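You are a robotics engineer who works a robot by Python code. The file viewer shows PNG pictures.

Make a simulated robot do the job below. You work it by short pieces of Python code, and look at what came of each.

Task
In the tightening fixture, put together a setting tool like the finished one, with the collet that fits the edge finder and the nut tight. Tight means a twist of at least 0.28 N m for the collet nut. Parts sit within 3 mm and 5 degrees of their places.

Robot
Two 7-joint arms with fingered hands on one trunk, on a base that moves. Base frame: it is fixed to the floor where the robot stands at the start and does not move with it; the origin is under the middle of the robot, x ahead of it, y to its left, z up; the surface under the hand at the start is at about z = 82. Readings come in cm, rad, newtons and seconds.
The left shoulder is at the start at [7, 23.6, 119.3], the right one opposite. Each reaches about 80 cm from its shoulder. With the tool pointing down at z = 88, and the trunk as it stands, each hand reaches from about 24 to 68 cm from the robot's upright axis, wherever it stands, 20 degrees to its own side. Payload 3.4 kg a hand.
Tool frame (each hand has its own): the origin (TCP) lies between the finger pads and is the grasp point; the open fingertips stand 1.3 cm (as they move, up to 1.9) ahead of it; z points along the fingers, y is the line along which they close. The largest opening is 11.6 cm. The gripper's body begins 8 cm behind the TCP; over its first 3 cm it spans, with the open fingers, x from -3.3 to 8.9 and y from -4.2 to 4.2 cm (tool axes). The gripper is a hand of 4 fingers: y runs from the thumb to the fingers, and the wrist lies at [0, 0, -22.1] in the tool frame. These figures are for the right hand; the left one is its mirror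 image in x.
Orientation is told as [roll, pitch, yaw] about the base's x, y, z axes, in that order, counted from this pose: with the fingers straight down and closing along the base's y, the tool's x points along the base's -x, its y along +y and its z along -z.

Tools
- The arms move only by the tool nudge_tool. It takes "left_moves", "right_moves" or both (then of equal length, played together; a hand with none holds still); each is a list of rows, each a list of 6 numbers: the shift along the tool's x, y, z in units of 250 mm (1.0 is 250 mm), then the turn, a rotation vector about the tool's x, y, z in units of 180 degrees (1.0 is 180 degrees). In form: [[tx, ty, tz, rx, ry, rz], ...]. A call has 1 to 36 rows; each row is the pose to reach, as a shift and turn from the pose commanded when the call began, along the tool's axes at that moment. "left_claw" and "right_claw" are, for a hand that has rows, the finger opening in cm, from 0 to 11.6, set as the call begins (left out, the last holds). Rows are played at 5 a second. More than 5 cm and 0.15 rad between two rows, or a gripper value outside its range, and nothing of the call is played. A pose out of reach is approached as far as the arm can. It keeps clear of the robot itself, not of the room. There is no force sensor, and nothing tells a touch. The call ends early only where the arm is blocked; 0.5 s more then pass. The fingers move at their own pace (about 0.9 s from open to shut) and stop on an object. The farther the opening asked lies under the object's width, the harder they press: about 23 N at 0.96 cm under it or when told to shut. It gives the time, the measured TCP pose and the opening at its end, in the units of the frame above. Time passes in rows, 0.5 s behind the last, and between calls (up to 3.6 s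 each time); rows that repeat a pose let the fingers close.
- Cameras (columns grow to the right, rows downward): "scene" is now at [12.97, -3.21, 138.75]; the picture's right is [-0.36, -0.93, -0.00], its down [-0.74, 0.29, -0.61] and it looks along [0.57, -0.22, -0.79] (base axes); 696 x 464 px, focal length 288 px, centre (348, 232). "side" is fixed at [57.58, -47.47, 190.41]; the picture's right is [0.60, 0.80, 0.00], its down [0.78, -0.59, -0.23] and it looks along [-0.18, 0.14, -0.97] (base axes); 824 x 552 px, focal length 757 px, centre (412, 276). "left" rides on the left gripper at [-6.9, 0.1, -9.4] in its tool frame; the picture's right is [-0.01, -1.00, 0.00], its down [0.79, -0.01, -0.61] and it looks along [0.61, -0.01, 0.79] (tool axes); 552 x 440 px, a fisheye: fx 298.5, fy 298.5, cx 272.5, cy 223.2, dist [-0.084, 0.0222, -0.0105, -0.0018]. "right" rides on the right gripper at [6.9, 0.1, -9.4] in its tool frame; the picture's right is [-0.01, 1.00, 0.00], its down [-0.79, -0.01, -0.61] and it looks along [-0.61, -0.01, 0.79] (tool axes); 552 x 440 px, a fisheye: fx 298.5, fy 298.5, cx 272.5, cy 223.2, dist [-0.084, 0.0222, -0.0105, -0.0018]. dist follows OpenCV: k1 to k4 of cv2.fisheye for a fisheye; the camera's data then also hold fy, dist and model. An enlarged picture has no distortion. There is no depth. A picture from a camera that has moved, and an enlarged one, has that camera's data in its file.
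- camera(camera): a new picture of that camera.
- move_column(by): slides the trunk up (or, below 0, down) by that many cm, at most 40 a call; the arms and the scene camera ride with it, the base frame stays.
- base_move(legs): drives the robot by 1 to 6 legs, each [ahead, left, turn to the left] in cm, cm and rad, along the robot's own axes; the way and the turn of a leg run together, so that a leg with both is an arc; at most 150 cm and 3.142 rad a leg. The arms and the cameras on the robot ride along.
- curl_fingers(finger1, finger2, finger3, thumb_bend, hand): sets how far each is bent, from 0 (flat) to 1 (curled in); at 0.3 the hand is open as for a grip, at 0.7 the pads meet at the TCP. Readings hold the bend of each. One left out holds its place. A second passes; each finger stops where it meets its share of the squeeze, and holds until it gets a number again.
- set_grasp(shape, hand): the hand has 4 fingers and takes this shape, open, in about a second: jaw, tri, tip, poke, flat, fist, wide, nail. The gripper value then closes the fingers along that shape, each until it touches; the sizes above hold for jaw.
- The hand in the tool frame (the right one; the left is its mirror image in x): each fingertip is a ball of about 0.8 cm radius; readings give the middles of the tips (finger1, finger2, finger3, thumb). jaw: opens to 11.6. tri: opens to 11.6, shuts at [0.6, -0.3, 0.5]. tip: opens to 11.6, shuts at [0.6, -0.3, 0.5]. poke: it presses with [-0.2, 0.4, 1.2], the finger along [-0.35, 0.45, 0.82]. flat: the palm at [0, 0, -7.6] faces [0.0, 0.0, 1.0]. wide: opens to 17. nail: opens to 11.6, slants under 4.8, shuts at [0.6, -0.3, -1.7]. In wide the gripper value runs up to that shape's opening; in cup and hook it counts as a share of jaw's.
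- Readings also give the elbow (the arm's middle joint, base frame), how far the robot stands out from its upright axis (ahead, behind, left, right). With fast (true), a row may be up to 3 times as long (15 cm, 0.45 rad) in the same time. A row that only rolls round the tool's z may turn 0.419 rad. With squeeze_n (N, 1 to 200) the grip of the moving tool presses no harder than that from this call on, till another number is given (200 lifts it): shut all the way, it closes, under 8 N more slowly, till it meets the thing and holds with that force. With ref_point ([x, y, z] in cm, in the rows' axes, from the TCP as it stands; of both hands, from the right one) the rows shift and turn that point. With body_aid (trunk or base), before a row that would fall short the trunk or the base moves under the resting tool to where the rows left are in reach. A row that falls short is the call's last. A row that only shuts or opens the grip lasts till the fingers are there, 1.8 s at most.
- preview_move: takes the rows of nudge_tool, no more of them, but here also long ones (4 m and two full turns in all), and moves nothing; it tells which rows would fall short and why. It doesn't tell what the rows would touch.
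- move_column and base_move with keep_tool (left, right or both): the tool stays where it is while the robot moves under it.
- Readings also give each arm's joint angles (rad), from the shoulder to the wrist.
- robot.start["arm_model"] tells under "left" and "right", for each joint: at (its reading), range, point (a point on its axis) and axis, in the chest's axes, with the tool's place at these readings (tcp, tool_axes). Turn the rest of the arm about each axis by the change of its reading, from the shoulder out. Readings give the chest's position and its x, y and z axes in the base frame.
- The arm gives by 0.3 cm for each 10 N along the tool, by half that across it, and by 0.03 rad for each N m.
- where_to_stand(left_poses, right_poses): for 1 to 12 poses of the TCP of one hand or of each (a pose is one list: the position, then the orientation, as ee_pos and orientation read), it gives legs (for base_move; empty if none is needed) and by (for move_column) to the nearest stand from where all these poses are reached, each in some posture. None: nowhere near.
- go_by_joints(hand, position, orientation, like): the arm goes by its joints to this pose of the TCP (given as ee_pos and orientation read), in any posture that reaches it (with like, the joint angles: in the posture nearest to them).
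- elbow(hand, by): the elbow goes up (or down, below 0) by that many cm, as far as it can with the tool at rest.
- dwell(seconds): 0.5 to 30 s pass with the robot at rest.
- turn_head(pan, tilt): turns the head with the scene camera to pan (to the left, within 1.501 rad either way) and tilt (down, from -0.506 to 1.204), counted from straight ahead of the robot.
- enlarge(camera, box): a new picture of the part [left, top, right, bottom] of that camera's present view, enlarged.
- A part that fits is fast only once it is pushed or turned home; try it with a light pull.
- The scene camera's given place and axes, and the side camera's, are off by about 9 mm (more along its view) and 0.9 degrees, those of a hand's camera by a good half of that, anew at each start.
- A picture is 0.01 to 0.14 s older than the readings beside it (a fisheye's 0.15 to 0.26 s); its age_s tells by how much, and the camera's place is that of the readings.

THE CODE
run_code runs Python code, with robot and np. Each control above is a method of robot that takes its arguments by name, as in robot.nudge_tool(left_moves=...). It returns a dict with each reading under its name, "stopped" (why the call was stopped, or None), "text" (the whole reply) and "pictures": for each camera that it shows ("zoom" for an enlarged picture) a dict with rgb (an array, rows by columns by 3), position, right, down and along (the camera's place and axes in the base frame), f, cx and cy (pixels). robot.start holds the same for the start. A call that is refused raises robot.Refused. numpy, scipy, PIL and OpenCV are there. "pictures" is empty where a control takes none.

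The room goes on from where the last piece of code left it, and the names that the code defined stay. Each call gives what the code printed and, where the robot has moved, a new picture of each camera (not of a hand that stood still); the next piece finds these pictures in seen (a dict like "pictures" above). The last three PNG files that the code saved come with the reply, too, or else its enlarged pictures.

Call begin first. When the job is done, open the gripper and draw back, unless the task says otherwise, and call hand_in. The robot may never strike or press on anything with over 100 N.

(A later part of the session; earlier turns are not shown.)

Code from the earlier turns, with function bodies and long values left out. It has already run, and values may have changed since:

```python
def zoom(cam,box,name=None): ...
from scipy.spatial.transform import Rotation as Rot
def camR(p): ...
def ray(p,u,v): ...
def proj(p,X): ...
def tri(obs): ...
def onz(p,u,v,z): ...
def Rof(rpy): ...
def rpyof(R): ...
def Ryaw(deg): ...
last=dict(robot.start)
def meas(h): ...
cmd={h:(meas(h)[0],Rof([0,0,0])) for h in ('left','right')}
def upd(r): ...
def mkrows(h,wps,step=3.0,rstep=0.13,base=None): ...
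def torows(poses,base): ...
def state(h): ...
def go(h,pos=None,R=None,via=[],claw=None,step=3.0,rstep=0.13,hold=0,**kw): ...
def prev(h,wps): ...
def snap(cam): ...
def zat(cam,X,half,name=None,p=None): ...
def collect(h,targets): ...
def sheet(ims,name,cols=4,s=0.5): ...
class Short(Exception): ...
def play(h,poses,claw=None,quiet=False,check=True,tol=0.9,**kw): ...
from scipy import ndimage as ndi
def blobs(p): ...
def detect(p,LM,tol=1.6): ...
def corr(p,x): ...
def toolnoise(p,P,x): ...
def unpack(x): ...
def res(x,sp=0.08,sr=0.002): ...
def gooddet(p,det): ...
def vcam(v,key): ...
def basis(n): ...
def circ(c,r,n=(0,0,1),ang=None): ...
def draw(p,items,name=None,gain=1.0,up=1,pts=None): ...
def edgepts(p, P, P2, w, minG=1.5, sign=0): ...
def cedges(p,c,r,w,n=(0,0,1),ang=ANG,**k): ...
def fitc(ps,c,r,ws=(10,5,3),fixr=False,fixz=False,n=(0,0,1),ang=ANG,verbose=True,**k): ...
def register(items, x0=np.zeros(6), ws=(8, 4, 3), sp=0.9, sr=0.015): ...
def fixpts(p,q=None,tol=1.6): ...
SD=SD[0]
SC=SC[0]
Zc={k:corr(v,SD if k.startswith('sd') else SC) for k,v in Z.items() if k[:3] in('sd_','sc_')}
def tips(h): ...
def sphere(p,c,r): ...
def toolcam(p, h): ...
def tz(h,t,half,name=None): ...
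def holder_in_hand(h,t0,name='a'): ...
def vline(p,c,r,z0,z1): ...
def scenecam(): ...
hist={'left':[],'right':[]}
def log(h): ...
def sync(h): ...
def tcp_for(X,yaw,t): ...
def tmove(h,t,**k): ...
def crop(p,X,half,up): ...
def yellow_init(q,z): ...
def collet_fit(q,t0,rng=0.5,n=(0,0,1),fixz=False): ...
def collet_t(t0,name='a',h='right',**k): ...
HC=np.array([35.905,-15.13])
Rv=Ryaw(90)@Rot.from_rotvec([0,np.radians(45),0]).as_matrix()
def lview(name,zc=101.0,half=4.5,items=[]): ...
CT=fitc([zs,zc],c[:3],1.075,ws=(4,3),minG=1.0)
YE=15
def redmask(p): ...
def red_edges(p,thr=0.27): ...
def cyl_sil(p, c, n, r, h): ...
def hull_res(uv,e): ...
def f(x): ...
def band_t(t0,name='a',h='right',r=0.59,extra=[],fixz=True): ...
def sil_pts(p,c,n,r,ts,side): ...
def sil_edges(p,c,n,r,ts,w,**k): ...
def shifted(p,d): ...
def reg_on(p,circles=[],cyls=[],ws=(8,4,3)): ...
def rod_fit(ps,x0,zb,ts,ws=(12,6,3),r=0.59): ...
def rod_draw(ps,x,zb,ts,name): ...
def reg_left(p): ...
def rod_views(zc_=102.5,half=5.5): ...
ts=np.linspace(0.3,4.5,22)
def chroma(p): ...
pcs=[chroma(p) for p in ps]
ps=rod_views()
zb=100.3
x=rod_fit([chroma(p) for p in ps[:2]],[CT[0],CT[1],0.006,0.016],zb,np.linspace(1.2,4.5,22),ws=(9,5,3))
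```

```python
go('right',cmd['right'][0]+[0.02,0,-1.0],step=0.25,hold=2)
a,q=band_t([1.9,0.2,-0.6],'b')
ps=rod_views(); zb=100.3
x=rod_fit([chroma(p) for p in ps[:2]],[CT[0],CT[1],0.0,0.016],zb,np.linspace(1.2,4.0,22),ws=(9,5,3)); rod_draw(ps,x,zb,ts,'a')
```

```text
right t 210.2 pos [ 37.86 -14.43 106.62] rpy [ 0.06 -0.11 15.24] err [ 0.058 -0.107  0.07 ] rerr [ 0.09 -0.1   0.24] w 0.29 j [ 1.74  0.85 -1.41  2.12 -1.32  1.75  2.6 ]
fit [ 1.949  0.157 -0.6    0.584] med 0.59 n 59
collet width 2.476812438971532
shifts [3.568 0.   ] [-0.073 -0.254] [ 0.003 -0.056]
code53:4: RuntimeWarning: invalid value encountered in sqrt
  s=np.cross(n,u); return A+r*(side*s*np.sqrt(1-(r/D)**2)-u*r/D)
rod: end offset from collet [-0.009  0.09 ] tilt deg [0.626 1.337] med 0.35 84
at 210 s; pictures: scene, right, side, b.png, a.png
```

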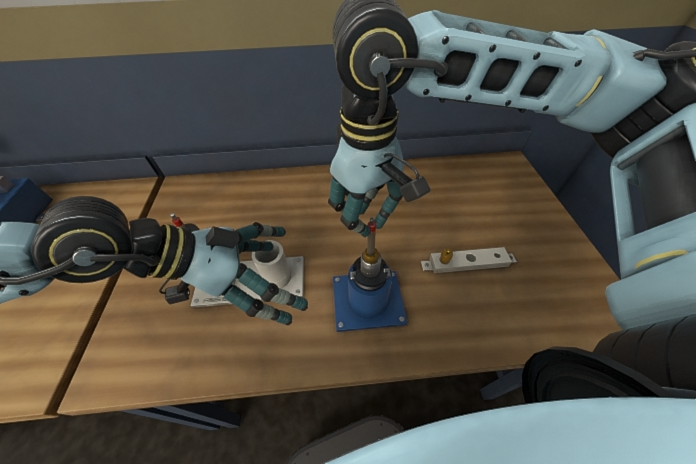

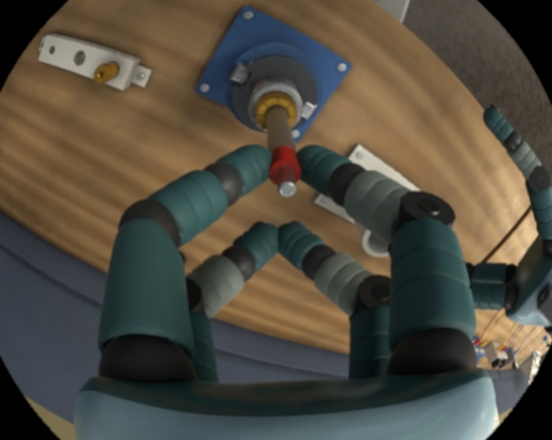

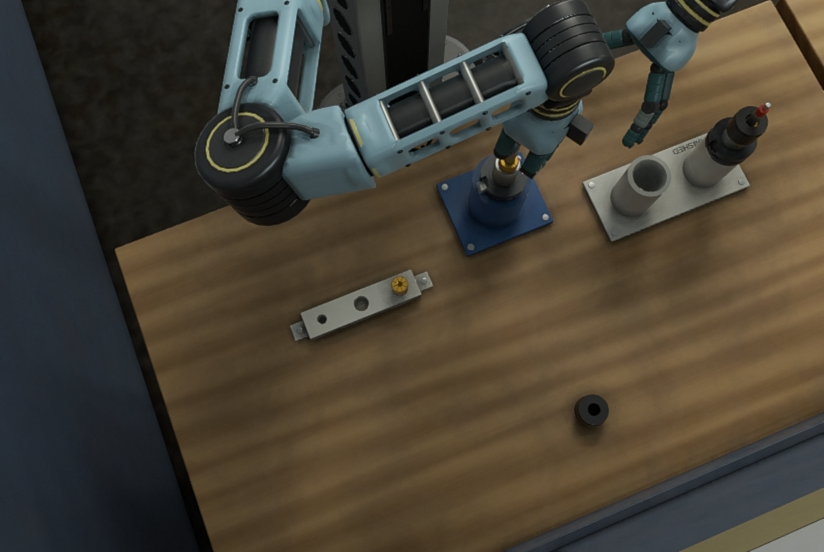

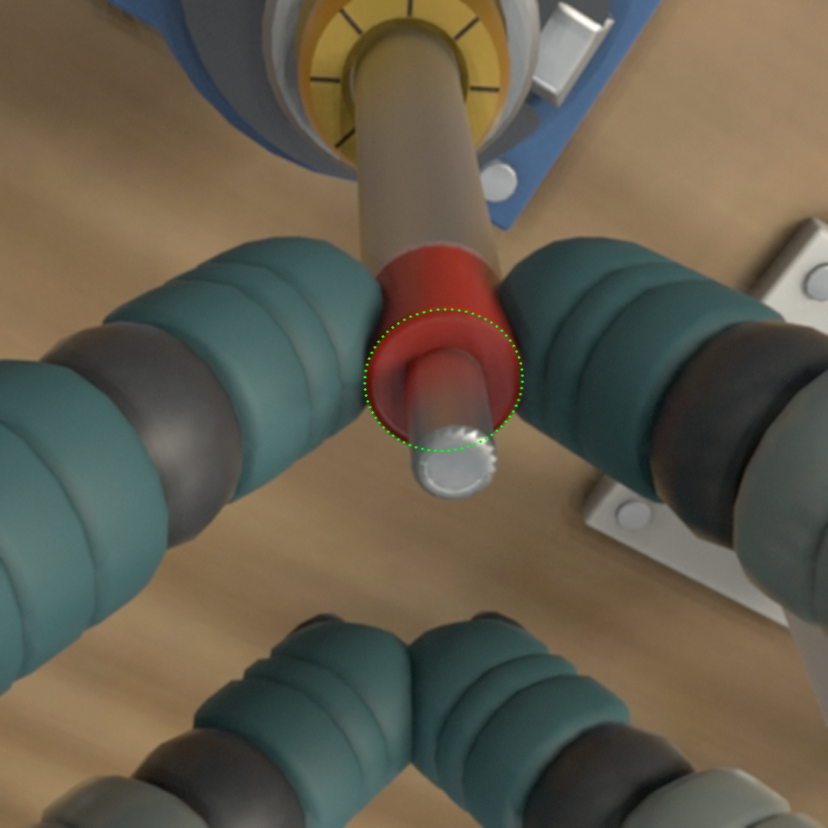

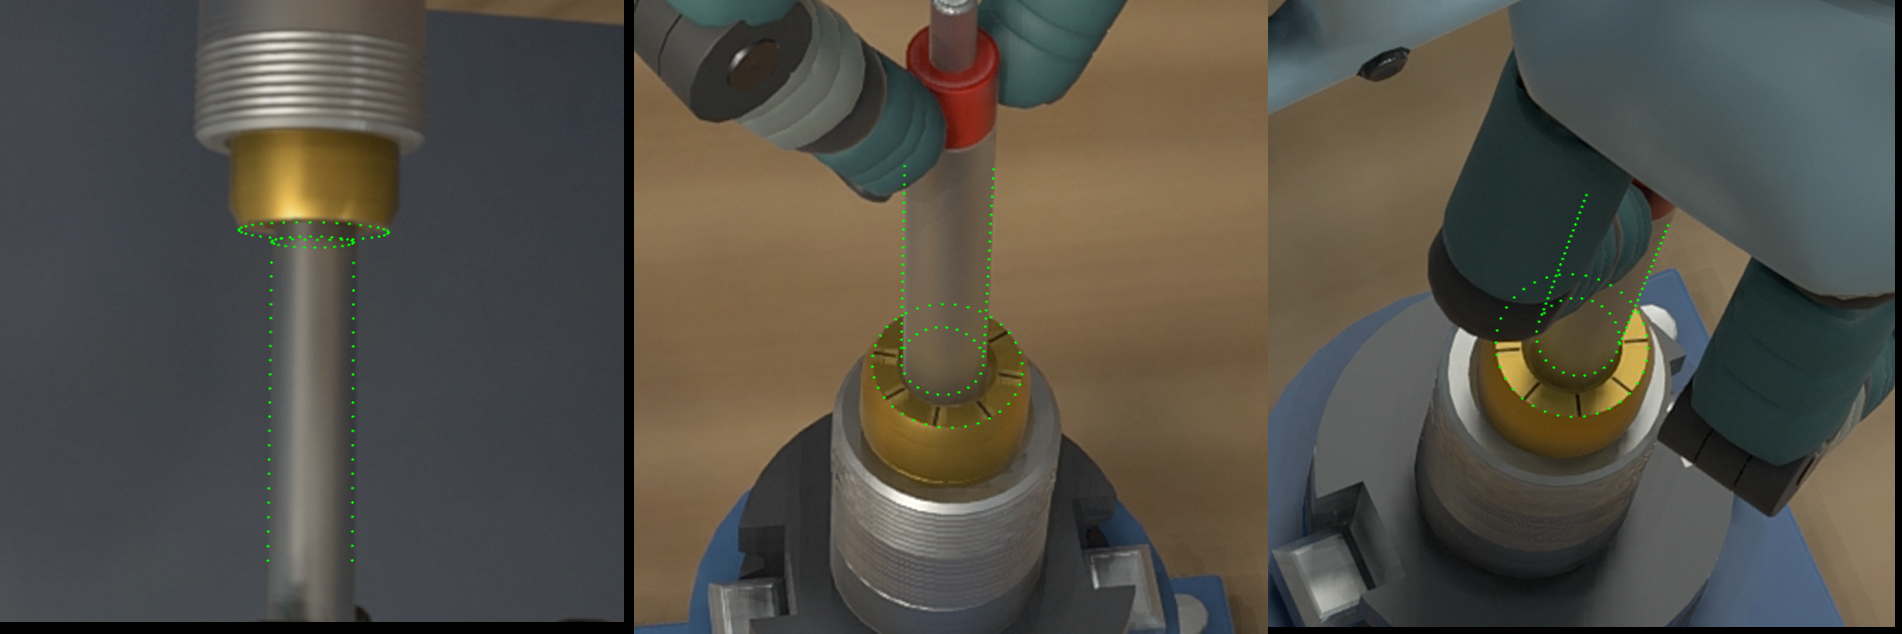

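```python
go('right',cmd['right'][0]+[-0.04,-0.14,-2.0],step=0.4,hold=2)
a,q=band_t([1.9,0.2,-0.6],'b')
go('right',cmd['right'][0]+[-0.01,-0.02,-1.15],step=0.25,hold=3)
a,q=band_t([1.9,0.2,-0.6],'c')
zl=lview('a',102,4.5)
```

```text
right t 212.0 pos [ 37.88 -14.61 104.42] rpy [ 0.06 -0.11 15.24] err [ 0.118 -0.147 -0.13 ] rerr [ 0.09 -0.1   0.24] w 0.29 j [ 1.7   0.87 -1.44  2.14 -1.37  1.72  2.6 ]
fit [ 1.948  0.16  -0.6    0.584] med 0.68 n 59
right t 213.7 pos [ 37.81 -14.62 103.36] rpy [ 0.06 -0.11 15.24] err [ 0.058 -0.137 -0.04 ] rerr [ 0.09 -0.1   0.24] w 0.29 j [ 1.68  0.87 -1.45  2.15 -1.4   1.7   2.6 ]
fit [ 1.957  0.154 -0.6    0.588] med 0.39 n 57
at 214 s; pictures: scene, right, side, b.png, c.png, a.png
```

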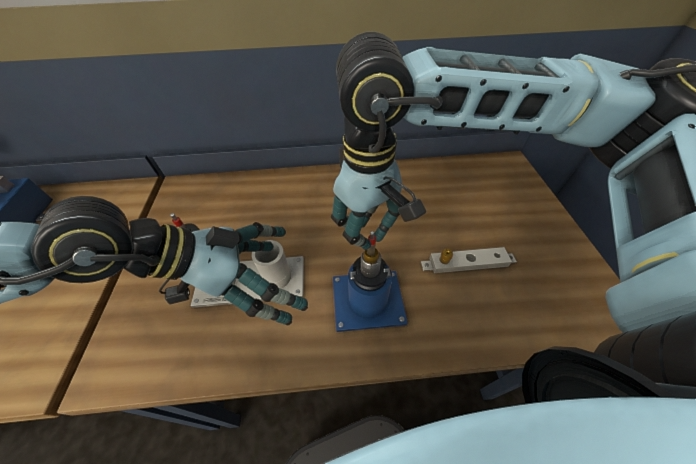

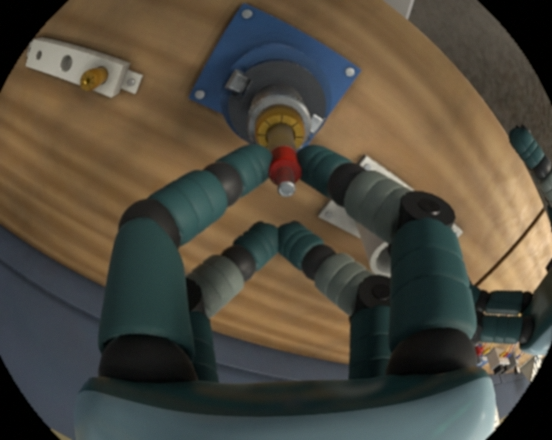

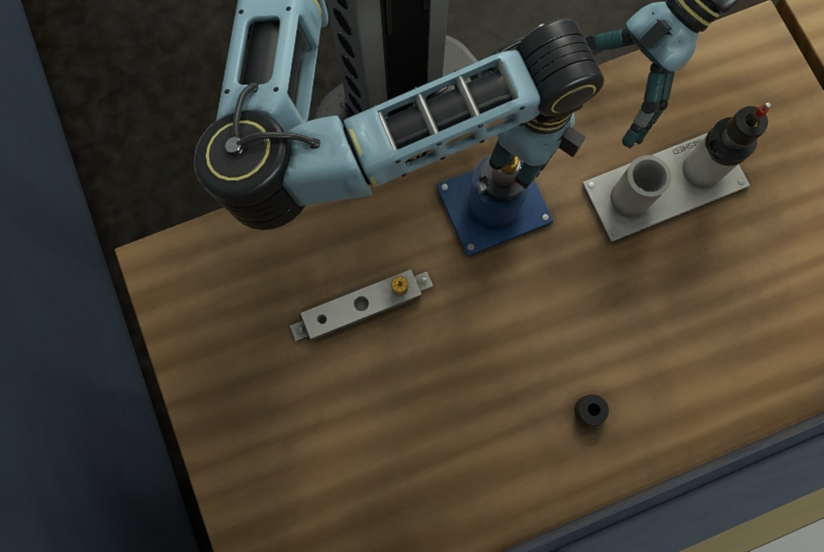

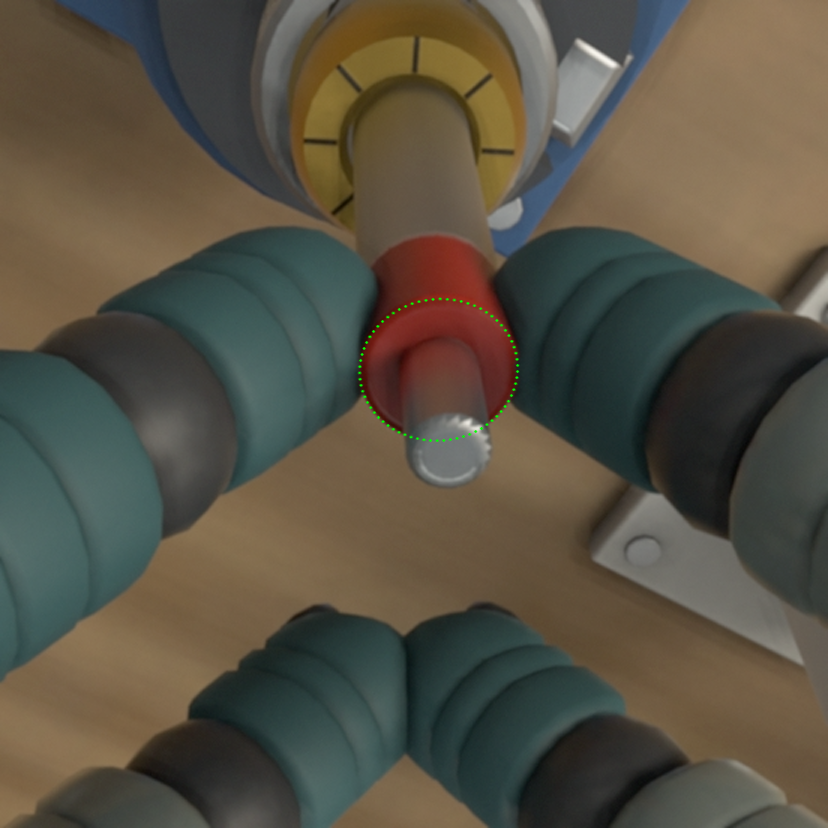

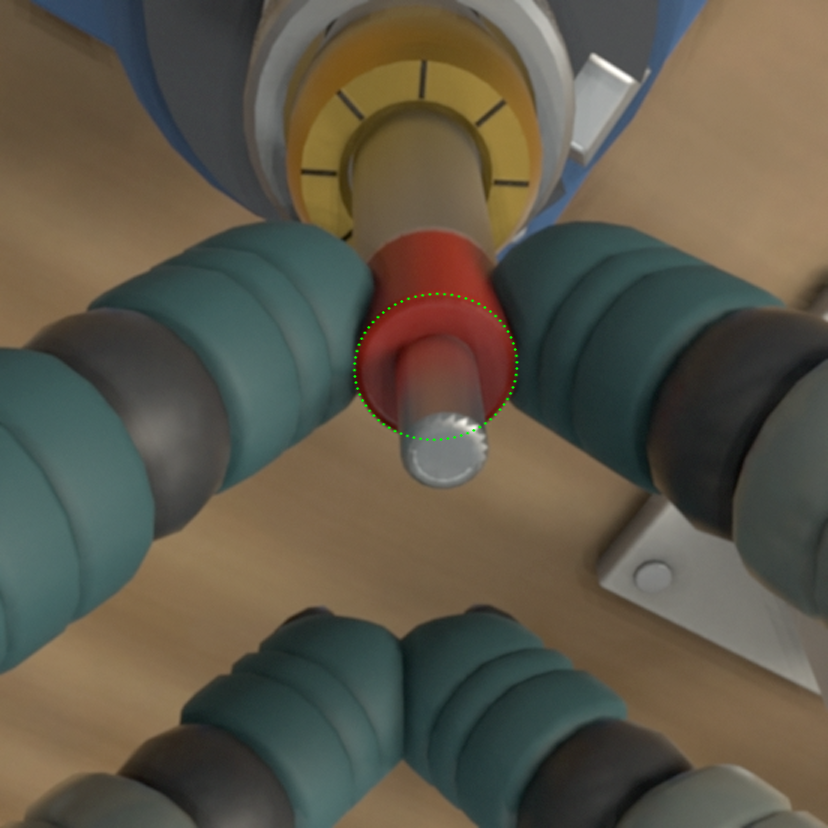

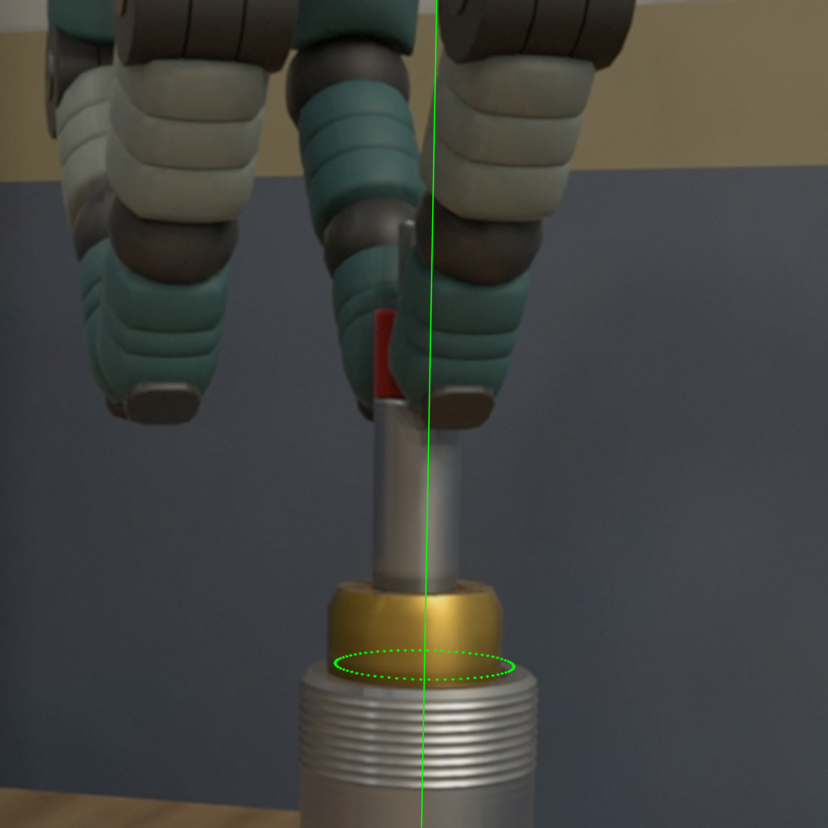

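```python
go('right',claw=3.5,hold=5)
go('right',cmd['right'][0]+[0,0,6],step=1.0,hold=0)
go('right',[40,-35,112],YE,hold=2)
zl=lview('a',102,4.5)
zs=corr(zat('side',[HC[0],HC[1],102],3),SD)
zc=corr(zat('scene',[HC[0],HC[1],101],5),SC)
TP=fitc([zs,zc],[CT[0]+0.05,CT[1]+0.05,105.1],0.27,ws=(8,4,3),fixr=True)
draw(crop(zs,[HC[0],HC[1],102],3.2,2.5),[circ(TP[:3],TP[3]),circ(CT[:3],CT[3])],'b',gain=1.2)
draw(crop(zc,[HC[0],HC[1],102],3.8,3),[circ(TP[:3],TP[3]),circ(CT[:3],CT[3])],'c',gain=1.2)
```

```text
right t 215.9 pos [ 37.7  -14.67 103.45] rpy [ 0.06 -0.11 15.24] err [-0.052 -0.187  0.05 ] rerr [ 0.09 -0.1   0.24] w 3.46 j [ 1.68  0.88 -1.45  2.15 -1.4   1.7   2.6 ]
right t 217.9 pos [ 37.85 -14.82 109.41] rpy [ 0.06 -0.11 15.24] err [ 0.098 -0.337  0.01 ] rerr [ 0.09 -0.1   0.24] w 3.46 j [ 1.82  0.84 -1.4   2.07 -1.25  1.8   2.59]
right t 220.7 pos [ 40.21 -35.22 112.01] rpy [ 0.06  0.   15.24] err [ 0.21 -0.22  0.01] rerr [0.06 0.01 0.24] w 3.46 j [ 1.8   1.31 -1.32  1.91 -1.35  1.99  1.95]
fit [ 35.976 -15.097 105.058   0.27 ] med 0.66 n 141
at 221 s; pictures: scene, right, side, a.png, b.png, c.png
```

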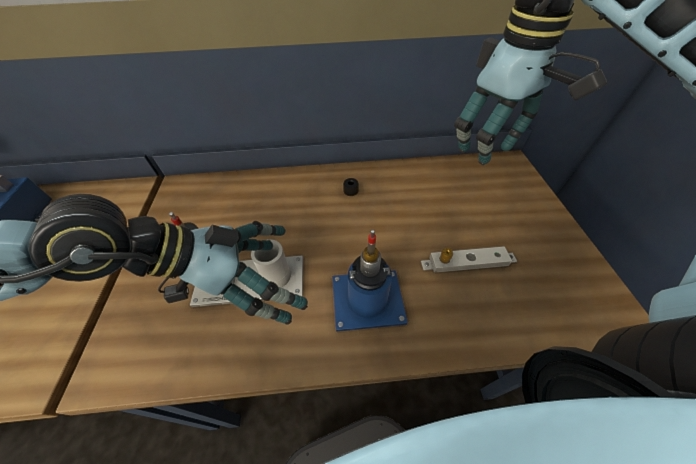

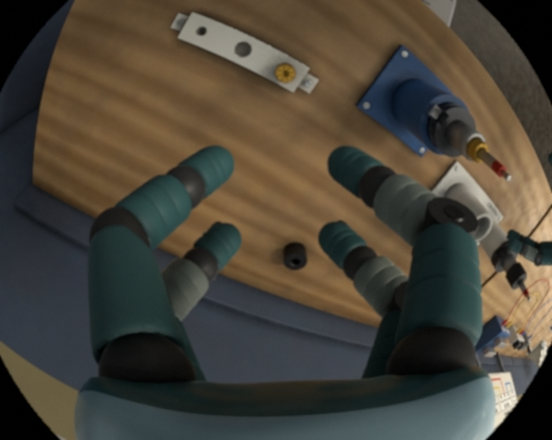

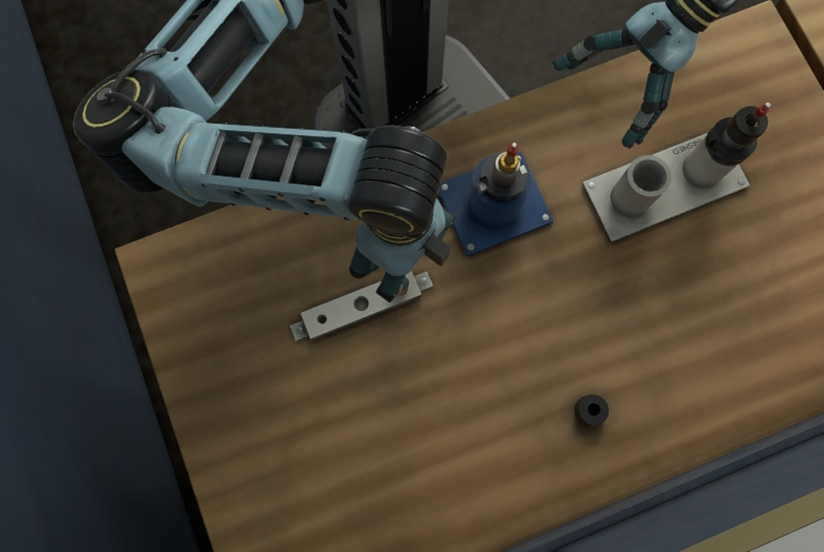

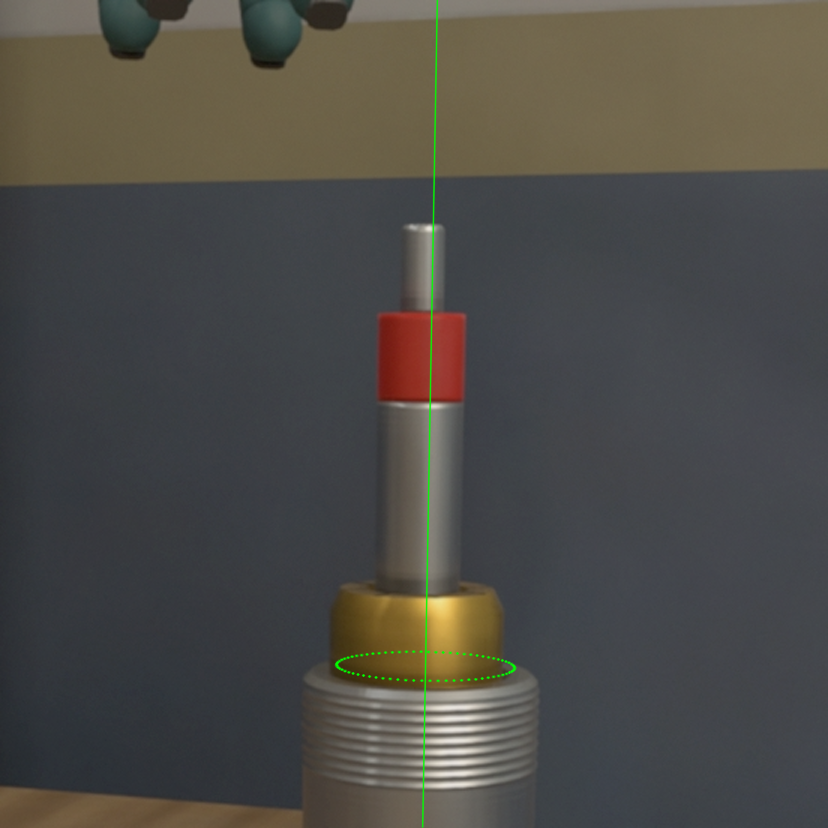

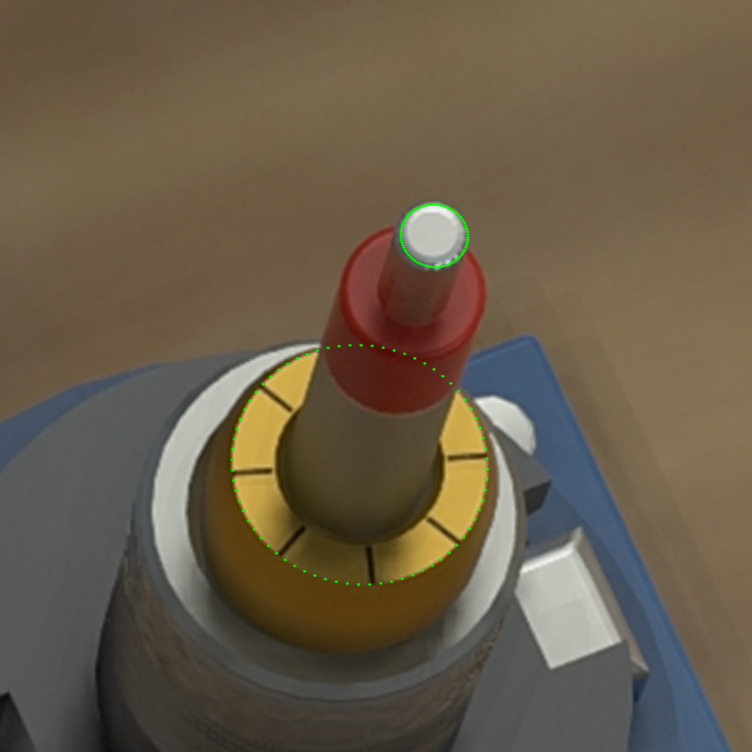

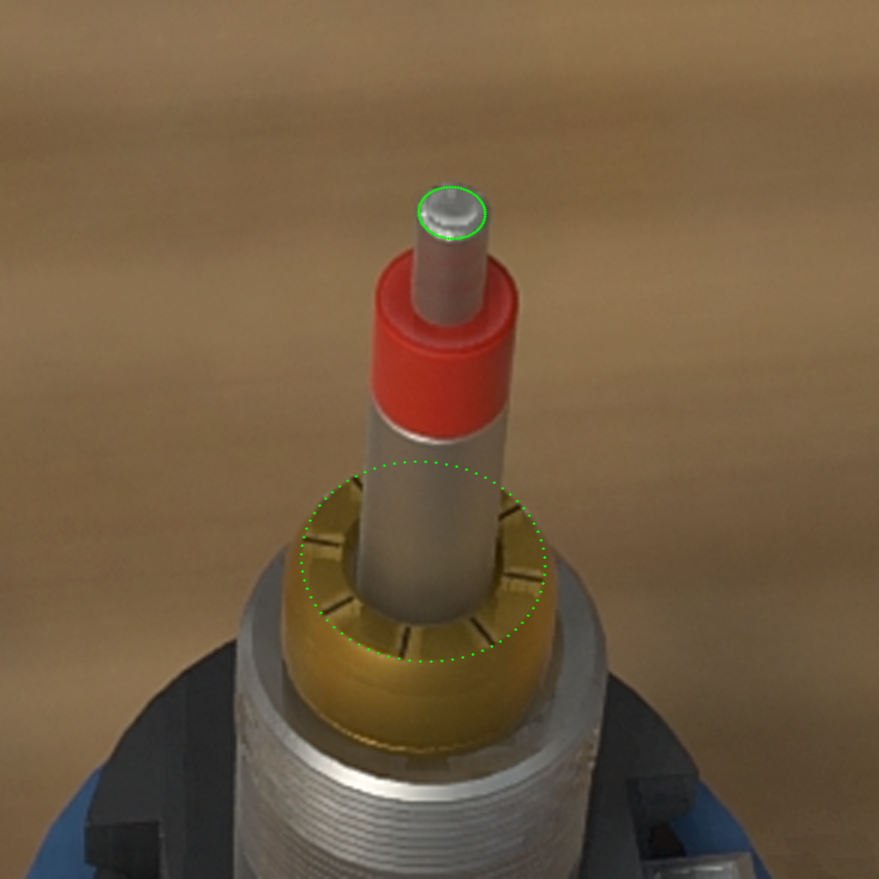

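```python
def bright(p,g=2.2):
    q={k:v for k,v in p.items() if k!='_f'}; q['rgb']=(255*(p['rgb']/255.)**(1/g)).astype(np.uint8); return q
pn=[bright(Zc['sd_nut']),bright(Zc['sc_nut'])]
NH=fitc(pn,[67.714,-23.852,85.52],0.88,ws=(6,4,3),minG=0.8); NO=fitc(pn,[67.714,-23.852,85.45],2.05,ws=(8,5,3))
sheet([draw(crop(p,NH[:3]-[0,0,1],4,u),[circ(NH[:3],NH[3]),circ(NO[:3],NO[3]),circ([NO[0],NO[1],82.5],2.1)]) for p,u in zip(pn,(1.3,3))],'a',cols=2,s=1)
sd0=corr(robot.start['pictures']['side'],SD); sc0=corr(robot.start['pictures']['scene'],SC)
print('table edge',onz(sd0,116,248,82.5),onz(sd0,400,143,82.5),onz(sd0,770,3,82.5),onz(sc0,60,414,82.5))
print('base',onz(sd0,452,38,20),onz(sd0,505,95,20))
for dx in(4,6,8,10):
    r=robot.preview_move(right_moves=torows([(np.array([67.7-dx,-23.85,90]),Ryaw(15)),(np.array([67.7-dx,-23.85,84.5]),Ryaw(15))],cmd['right'])); print(dx,r['text'].split('\n')[0])
print(last['stands out'],last['chest position'])
z=zoom('side',[280,0,560,190],'b')
```

```text
fit [ 67.719 -23.84   85.444   0.873] med 0.76 n 128
fit [ 67.763 -23.859  85.044   2.128] med 0.52 n 130
table edge [  6.856 -63.713  82.5  ] [ 19.395 -20.322  82.5  ] [36.619 41.121 82.5  ] [36.134 41.358 82.5  ]
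base [-16.799  22.473  20.   ] [ 3.303 23.12  20.   ]
4 every row is in reach
6 every row is in reach
8 every row is in reach
10 every row is in reach
[45.0, 26.3, 49.7, 56.1] [0.29, -0.07, 118.37]
at 221 s; pictures: scene, side, a.png, b.png
```

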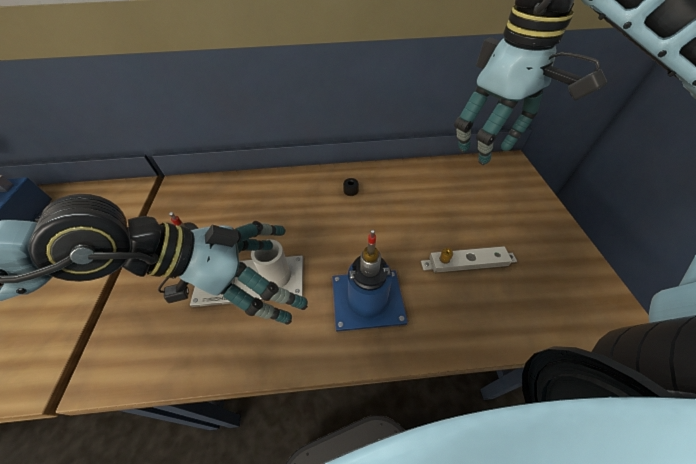

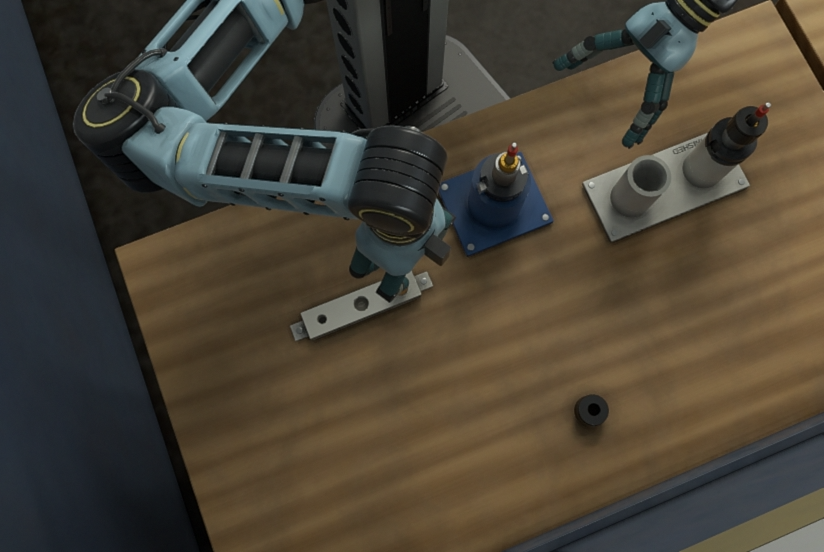

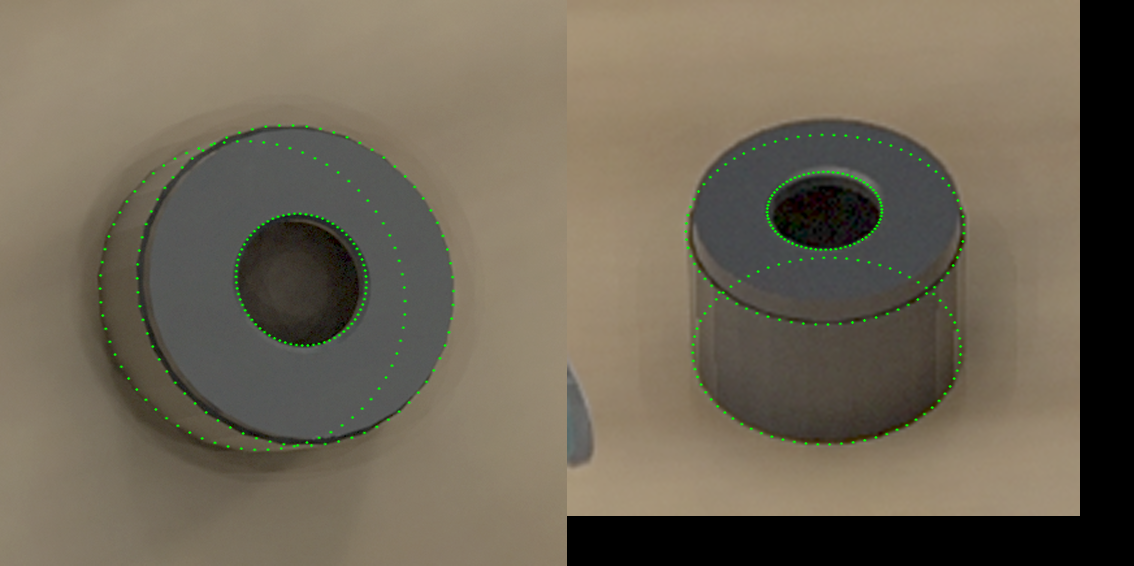

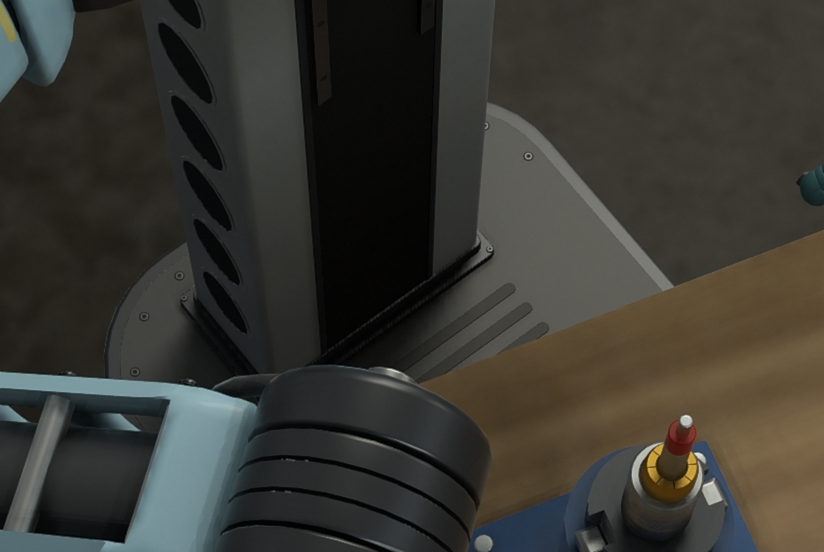

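```python
go('left',[35,3,108],Rv); go('left',[33,10,119],Rv)
go('right',[42,-36,113],YE,claw=7.0,squeeze_n=200)
def base_go(dx):
    b0=np.array(last['robot x, y, heading']); r=upd(robot.base_move(legs=[[dx,0,0]])); b1=np.array(last['robot x, y, heading']); print(r['stopped'],b0,b1)
    D=Rot.from_rotvec([0,0,b1[2]-b0[2]]).as_matrix()
    for h in cmd:
        cmd[h]=(D@(cmd[h][0]-np.r_[b0[:2],0])+np.r_[b1[:2],0],D@cmd[h][1]); hist[h]=[]; state(h)
base_go(8)
```

```text
left t 222.0 pos [ 34.88   2.95 107.97] rpy [ 0.23 44.81 90.07] err [-0.12 -0.05 -0.03] rerr [ 0.19  0.16 -0.09] w 11.51 j [ 1.92  1.07 -1.73  2.31 -1.03  0.84  1.1 ]
left t 223.6 pos [ 33.02   9.96 119.05] rpy [ 0.23 44.81 90.07] err [ 0.02 -0.04  0.05] rerr [ 0.19  0.16 -0.09] w 11.51 j [ 2.12  1.26 -1.55  2.23 -0.7   1.21  1.03]
right t 225.0 pos [ 42.04 -36.19 113.  ] rpy [ 0.06 -0.11 15.24] err [ 0.04 -0.19  0.  ] rerr [ 0.09 -0.1   0.24] w 6.96 j [ 1.89  1.26 -1.41  1.78 -1.36  2.    1.88]
None [-0.04   0.18   0.001] [8.05 0.16 0.  ]
left t 226.8 pos [ 40.82   9.92 119.03] rpy [ 0.17 44.86 90.01] err [-0.28  -0.027  0.03 ] rerr [ 0.14  0.12 -0.05] w 11.51 j [ 2.13  1.26 -1.55  2.22 -0.69  1.21  1.04]
right t 226.8 pos [ 49.83 -36.15 113.04] rpy [ 0.06 -0.11 15.24] err [-0.224 -0.088  0.04 ] rerr [ 0.09 -0.1   0.3 ] w 6.97 j [ 1.89  1.26 -1.41  1.78 -1.36  2.    1.88]
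at 227 s; pictures: scene, right, left, side
```

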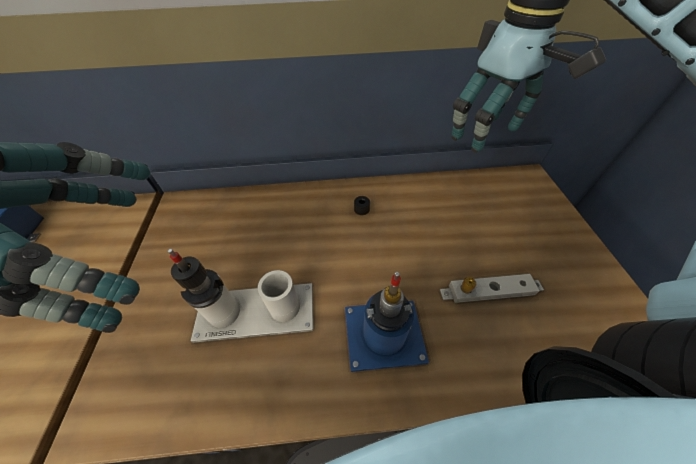

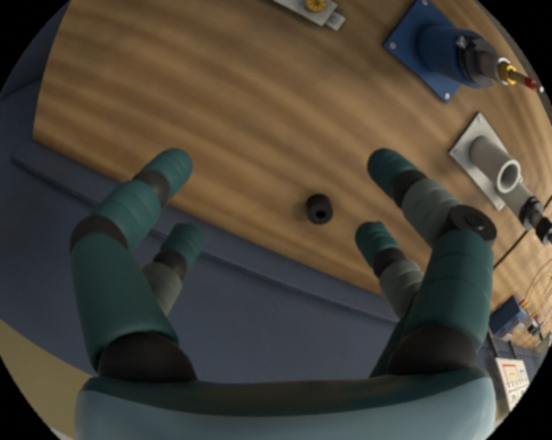

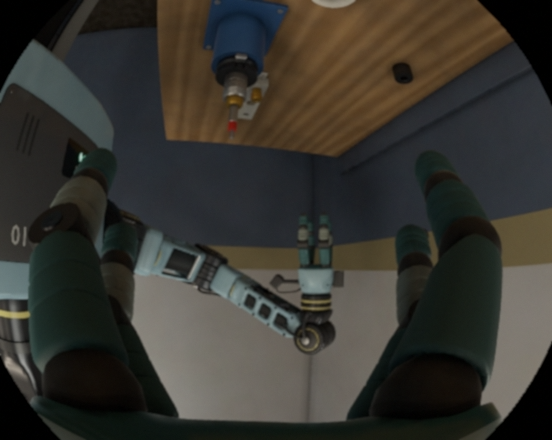

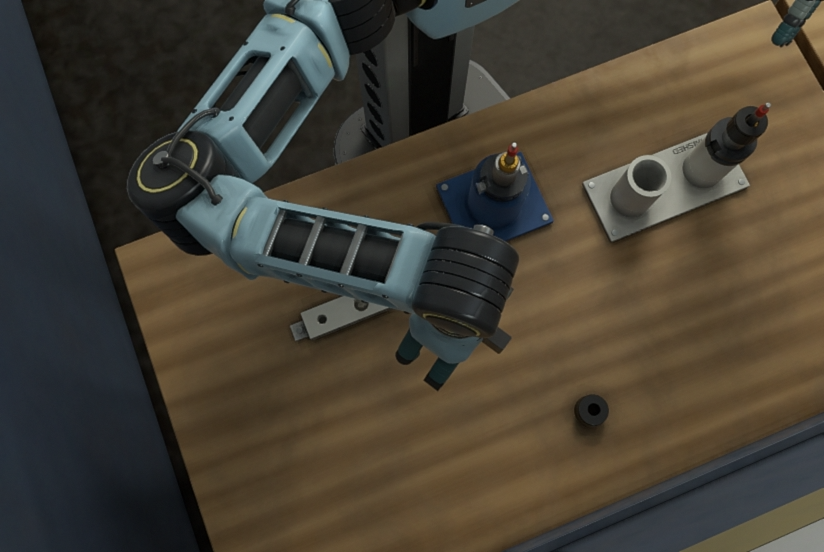

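```python
NP=np.array([67.72,-23.845,85.5])
go('right',[60,-29,100],YE); log('right'); print(last['right_elbow'])
go('right',[NP[0],NP[1],93],YE,hold=1); log('right'); print(last['right_elbow'])
go('right',[NP[0],NP[1],88.5],YE,step=1.5,hold=3); log('right'); print(last['right_elbow'])
def nut_t(t0,name='a',h='right',ws=(16,8,4),fixz=False,extra=[]):
    q=bright(tz(h,t0,3.2),2.0)
    a=fitc([q],t0,0.89,ws=ws,fixr=not fixz,fixz=fixz,minG=0.8)
    draw(q,[circ(a[:3],a[3]),circ(a[:3],2.0),circ(a[:3]+[0,0,3],2.1,ang=np.linspace(-1.3,1.3,25))]+extra,name,up=1.5); return a,q
a,q=nut_t([0,0,3.0],fixz=True)
```

```text
right t 228.7 pos [ 59.89 -28.98 100.33] rpy [ 0.    0.11 15.18] err [-0.11  0.02  0.33] rerr [-0.03  0.11  0.18] w 6.97 j [ 1.63  0.94 -1.52  1.55 -1.54  1.67  1.92]
[33.31, -44.1, 119.27]
right t 230.1 pos [ 67.66 -24.    93.21] rpy [ 0.    0.   15.18] err [-0.06  -0.155  0.21 ] rerr [0.   0.   0.18] w 6.97 j [ 1.52  0.57 -1.56  1.07 -1.6   1.53  1.81]
[39.05, -36.05, 116.34]
right t 231.9 pos [ 67.69 -23.89  88.75] rpy [ 0.    0.   15.18] err [-0.03  -0.045  0.25 ] rerr [0.   0.   0.18] w 6.97 j [ 1.44  0.56 -1.58  1.04 -1.63  1.44  1.79]
[39.4, -35.83, 114.81]
Traceback (most recent call last):
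  File "code63", line 10, in <module>
    a,q=nut_t([0,0,3.0],fixz=True)
        ~~~~~^^^^^^^^^^^^^^^^^^^^^
  File "code63", line 8, in nut_t
    a=fitc([q],t0,0.89,ws=ws,fixr=not fixz,fixz=fixz,minG=0.8)
  File "code14", line 9, in fitc
    s=least_squares(f,x,loss='cauchy',f_scale=max(1.,w/4)); x=s.x
  File "code14", line 8, in f
    return np.r_[np.concatenate(o),(y[3]-x0[3])*(1e4 if fixr else 0),(y[2]-x0[2])*(1e4 if fixz else 0)]
                 ~~~~~~~~~~~~~~^^^
ValueError: need at least one array to concatenate
at 232 s; pictures: scene, right, side, 546_zoom.png
```

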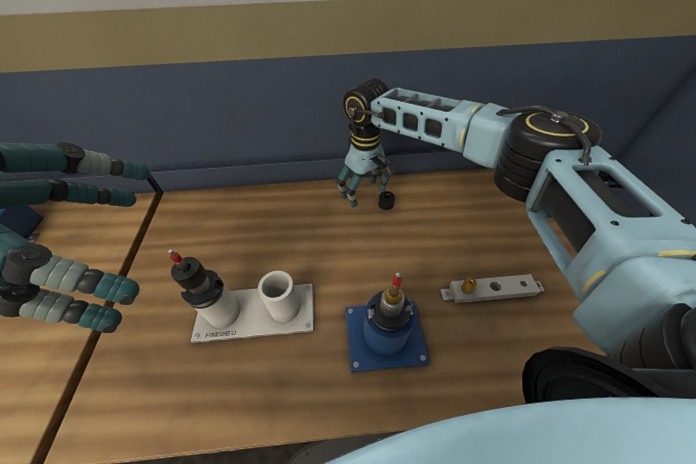

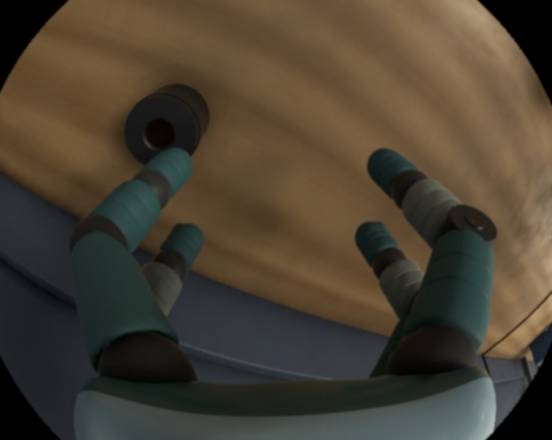

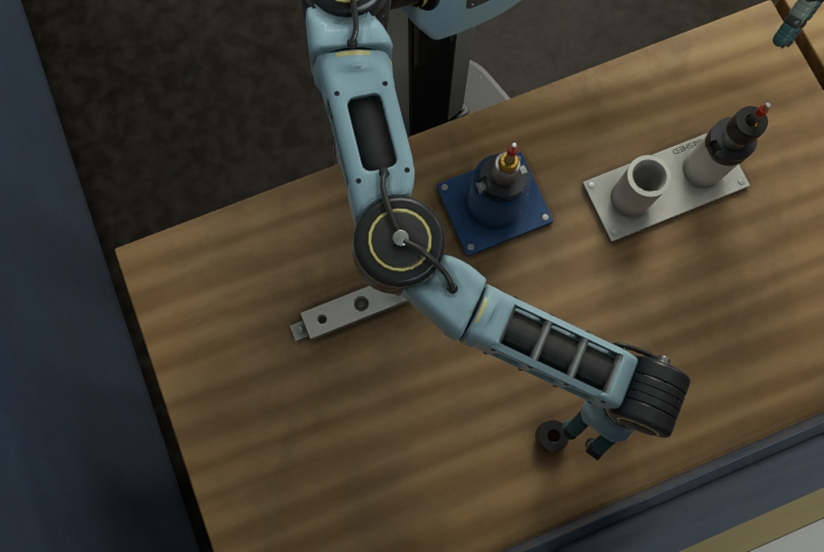

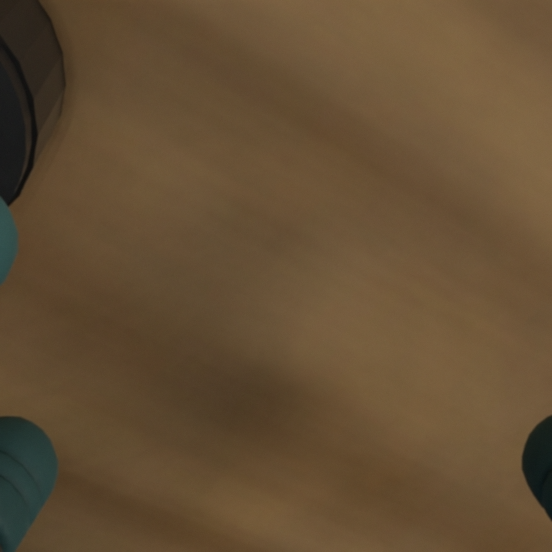

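```python
go('right',[NP[0]-1,NP[1],95],YE,step=1.5,hold=1)
def nut_world(g):
    zs=bright(corr(zat('side',g,4),SD)); 
    im=zs['rgb'].astype(float); dark=ndi.gaussian_filter(im[...,0]-im[...,2],1.5)<4
    lab,n=ndi.label(ndi.binary_fill_holes(dark)); cs=ndi.center_of_mass(dark,lab,range(1,n+1)); ar=ndi.sum(dark,lab,range(1,n+1))
    return zs
s1=snap('side'); g=onz(corr(s1,SD),554,435,85.5); print(g)
z1=bright(corr(zat('side',g,4),SD)); a1=fitc([z1],g,0.88,ws=(14,7,4),fixz=True,minG=0.8)
robot.dwell(seconds=2)
z2=bright(corr(zat('side',g,4),SD)); a2=fitc([z2],a1[:3],0.88,ws=(7,4),fixz=True,minG=0.8)
draw(z2,[circ(a2[:3],a2[3]),circ(a2[:3],2.0),circ(a2[:3]-[0,0,3],2.1)],'a')
```

```text
right t 233.5 pos [ 66.5  -23.91  95.06] rpy [-0.06 -0.06 15.07] err [-0.22  -0.065  0.06 ] rerr [-0.04 -0.07  0.07] w 6.97 j [ 1.58  0.62 -1.6   1.17 -1.56  1.55  1.86]
[ 66.977 -30.39   85.5  ]
fit [ 67.032 -30.468  85.5     0.852] med 0.81 n 73
fit [ 67.033 -30.466  85.5     0.853] med 0.84 n 73
at 235 s; pictures: scene, right, side, a.png
```

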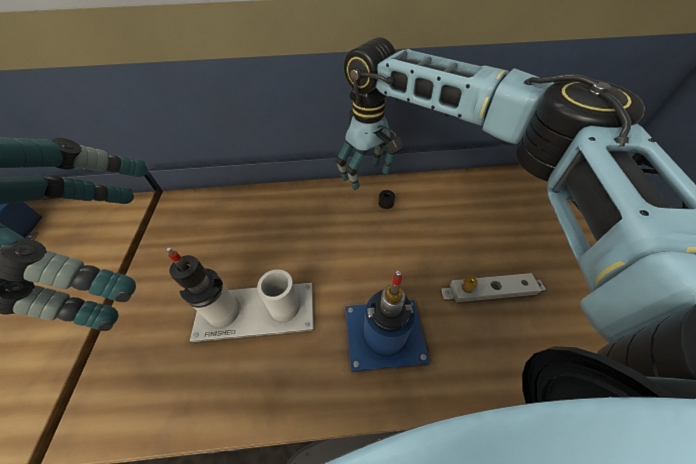

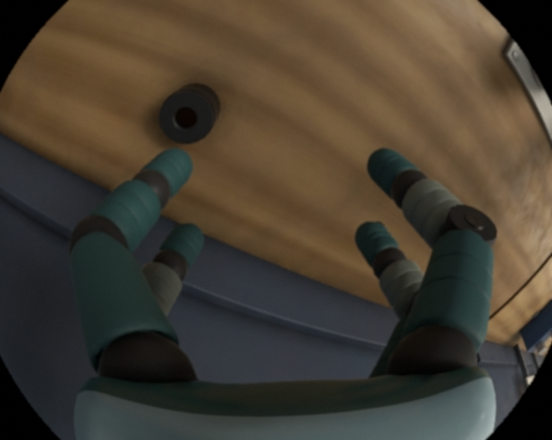

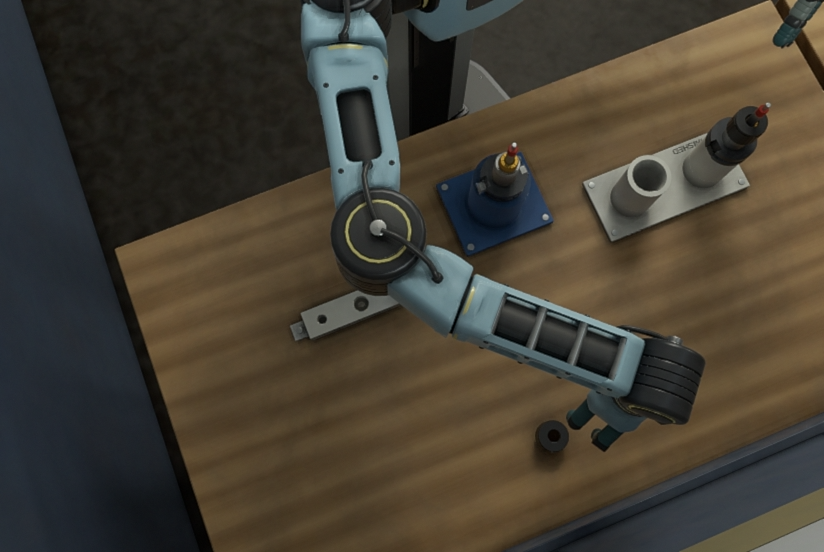

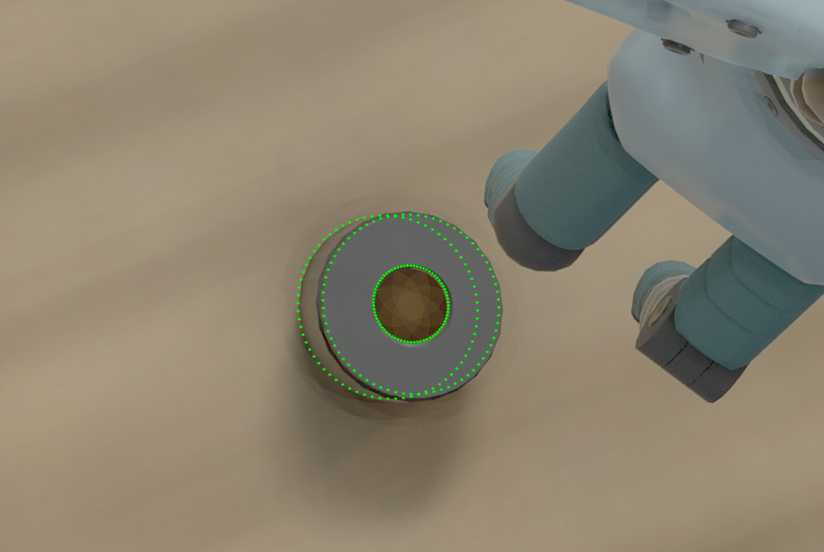

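```python
NP=np.array([67.05,-30.45,85.5])
go('right',[NP[0],NP[1],94],YE,hold=0)
go('right',[NP[0],NP[1],88.5],YE,step=1.5,hold=3); log('right')
try:
    a,q=nut_t([0,0,meas('right')[0][2]-85.47],fixz=True)
except Exception as e: print(e)
```

```text
right t 236.6 pos [ 66.91 -30.45  94.24] rpy [-0.06 -0.06 15.13] err [-0.14  0.    0.24] rerr [-0.04 -0.07  0.13] w 6.97 j [ 1.56  0.72 -1.6   1.11 -1.56  1.53  1.7 ]
right t 238.1 pos [ 66.77 -30.64  88.56] rpy [-0.06  0.06 15.13] err [-0.28 -0.19  0.06] rerr [-0.07  0.04  0.13] w 6.97 j [ 1.47  0.7  -1.62  1.08 -1.59  1.43  1.68]
fit [-0.09   0.158  3.09   0.779] med 0.58 n 72
at 238 s; pictures: scene, right, side, a.png
```

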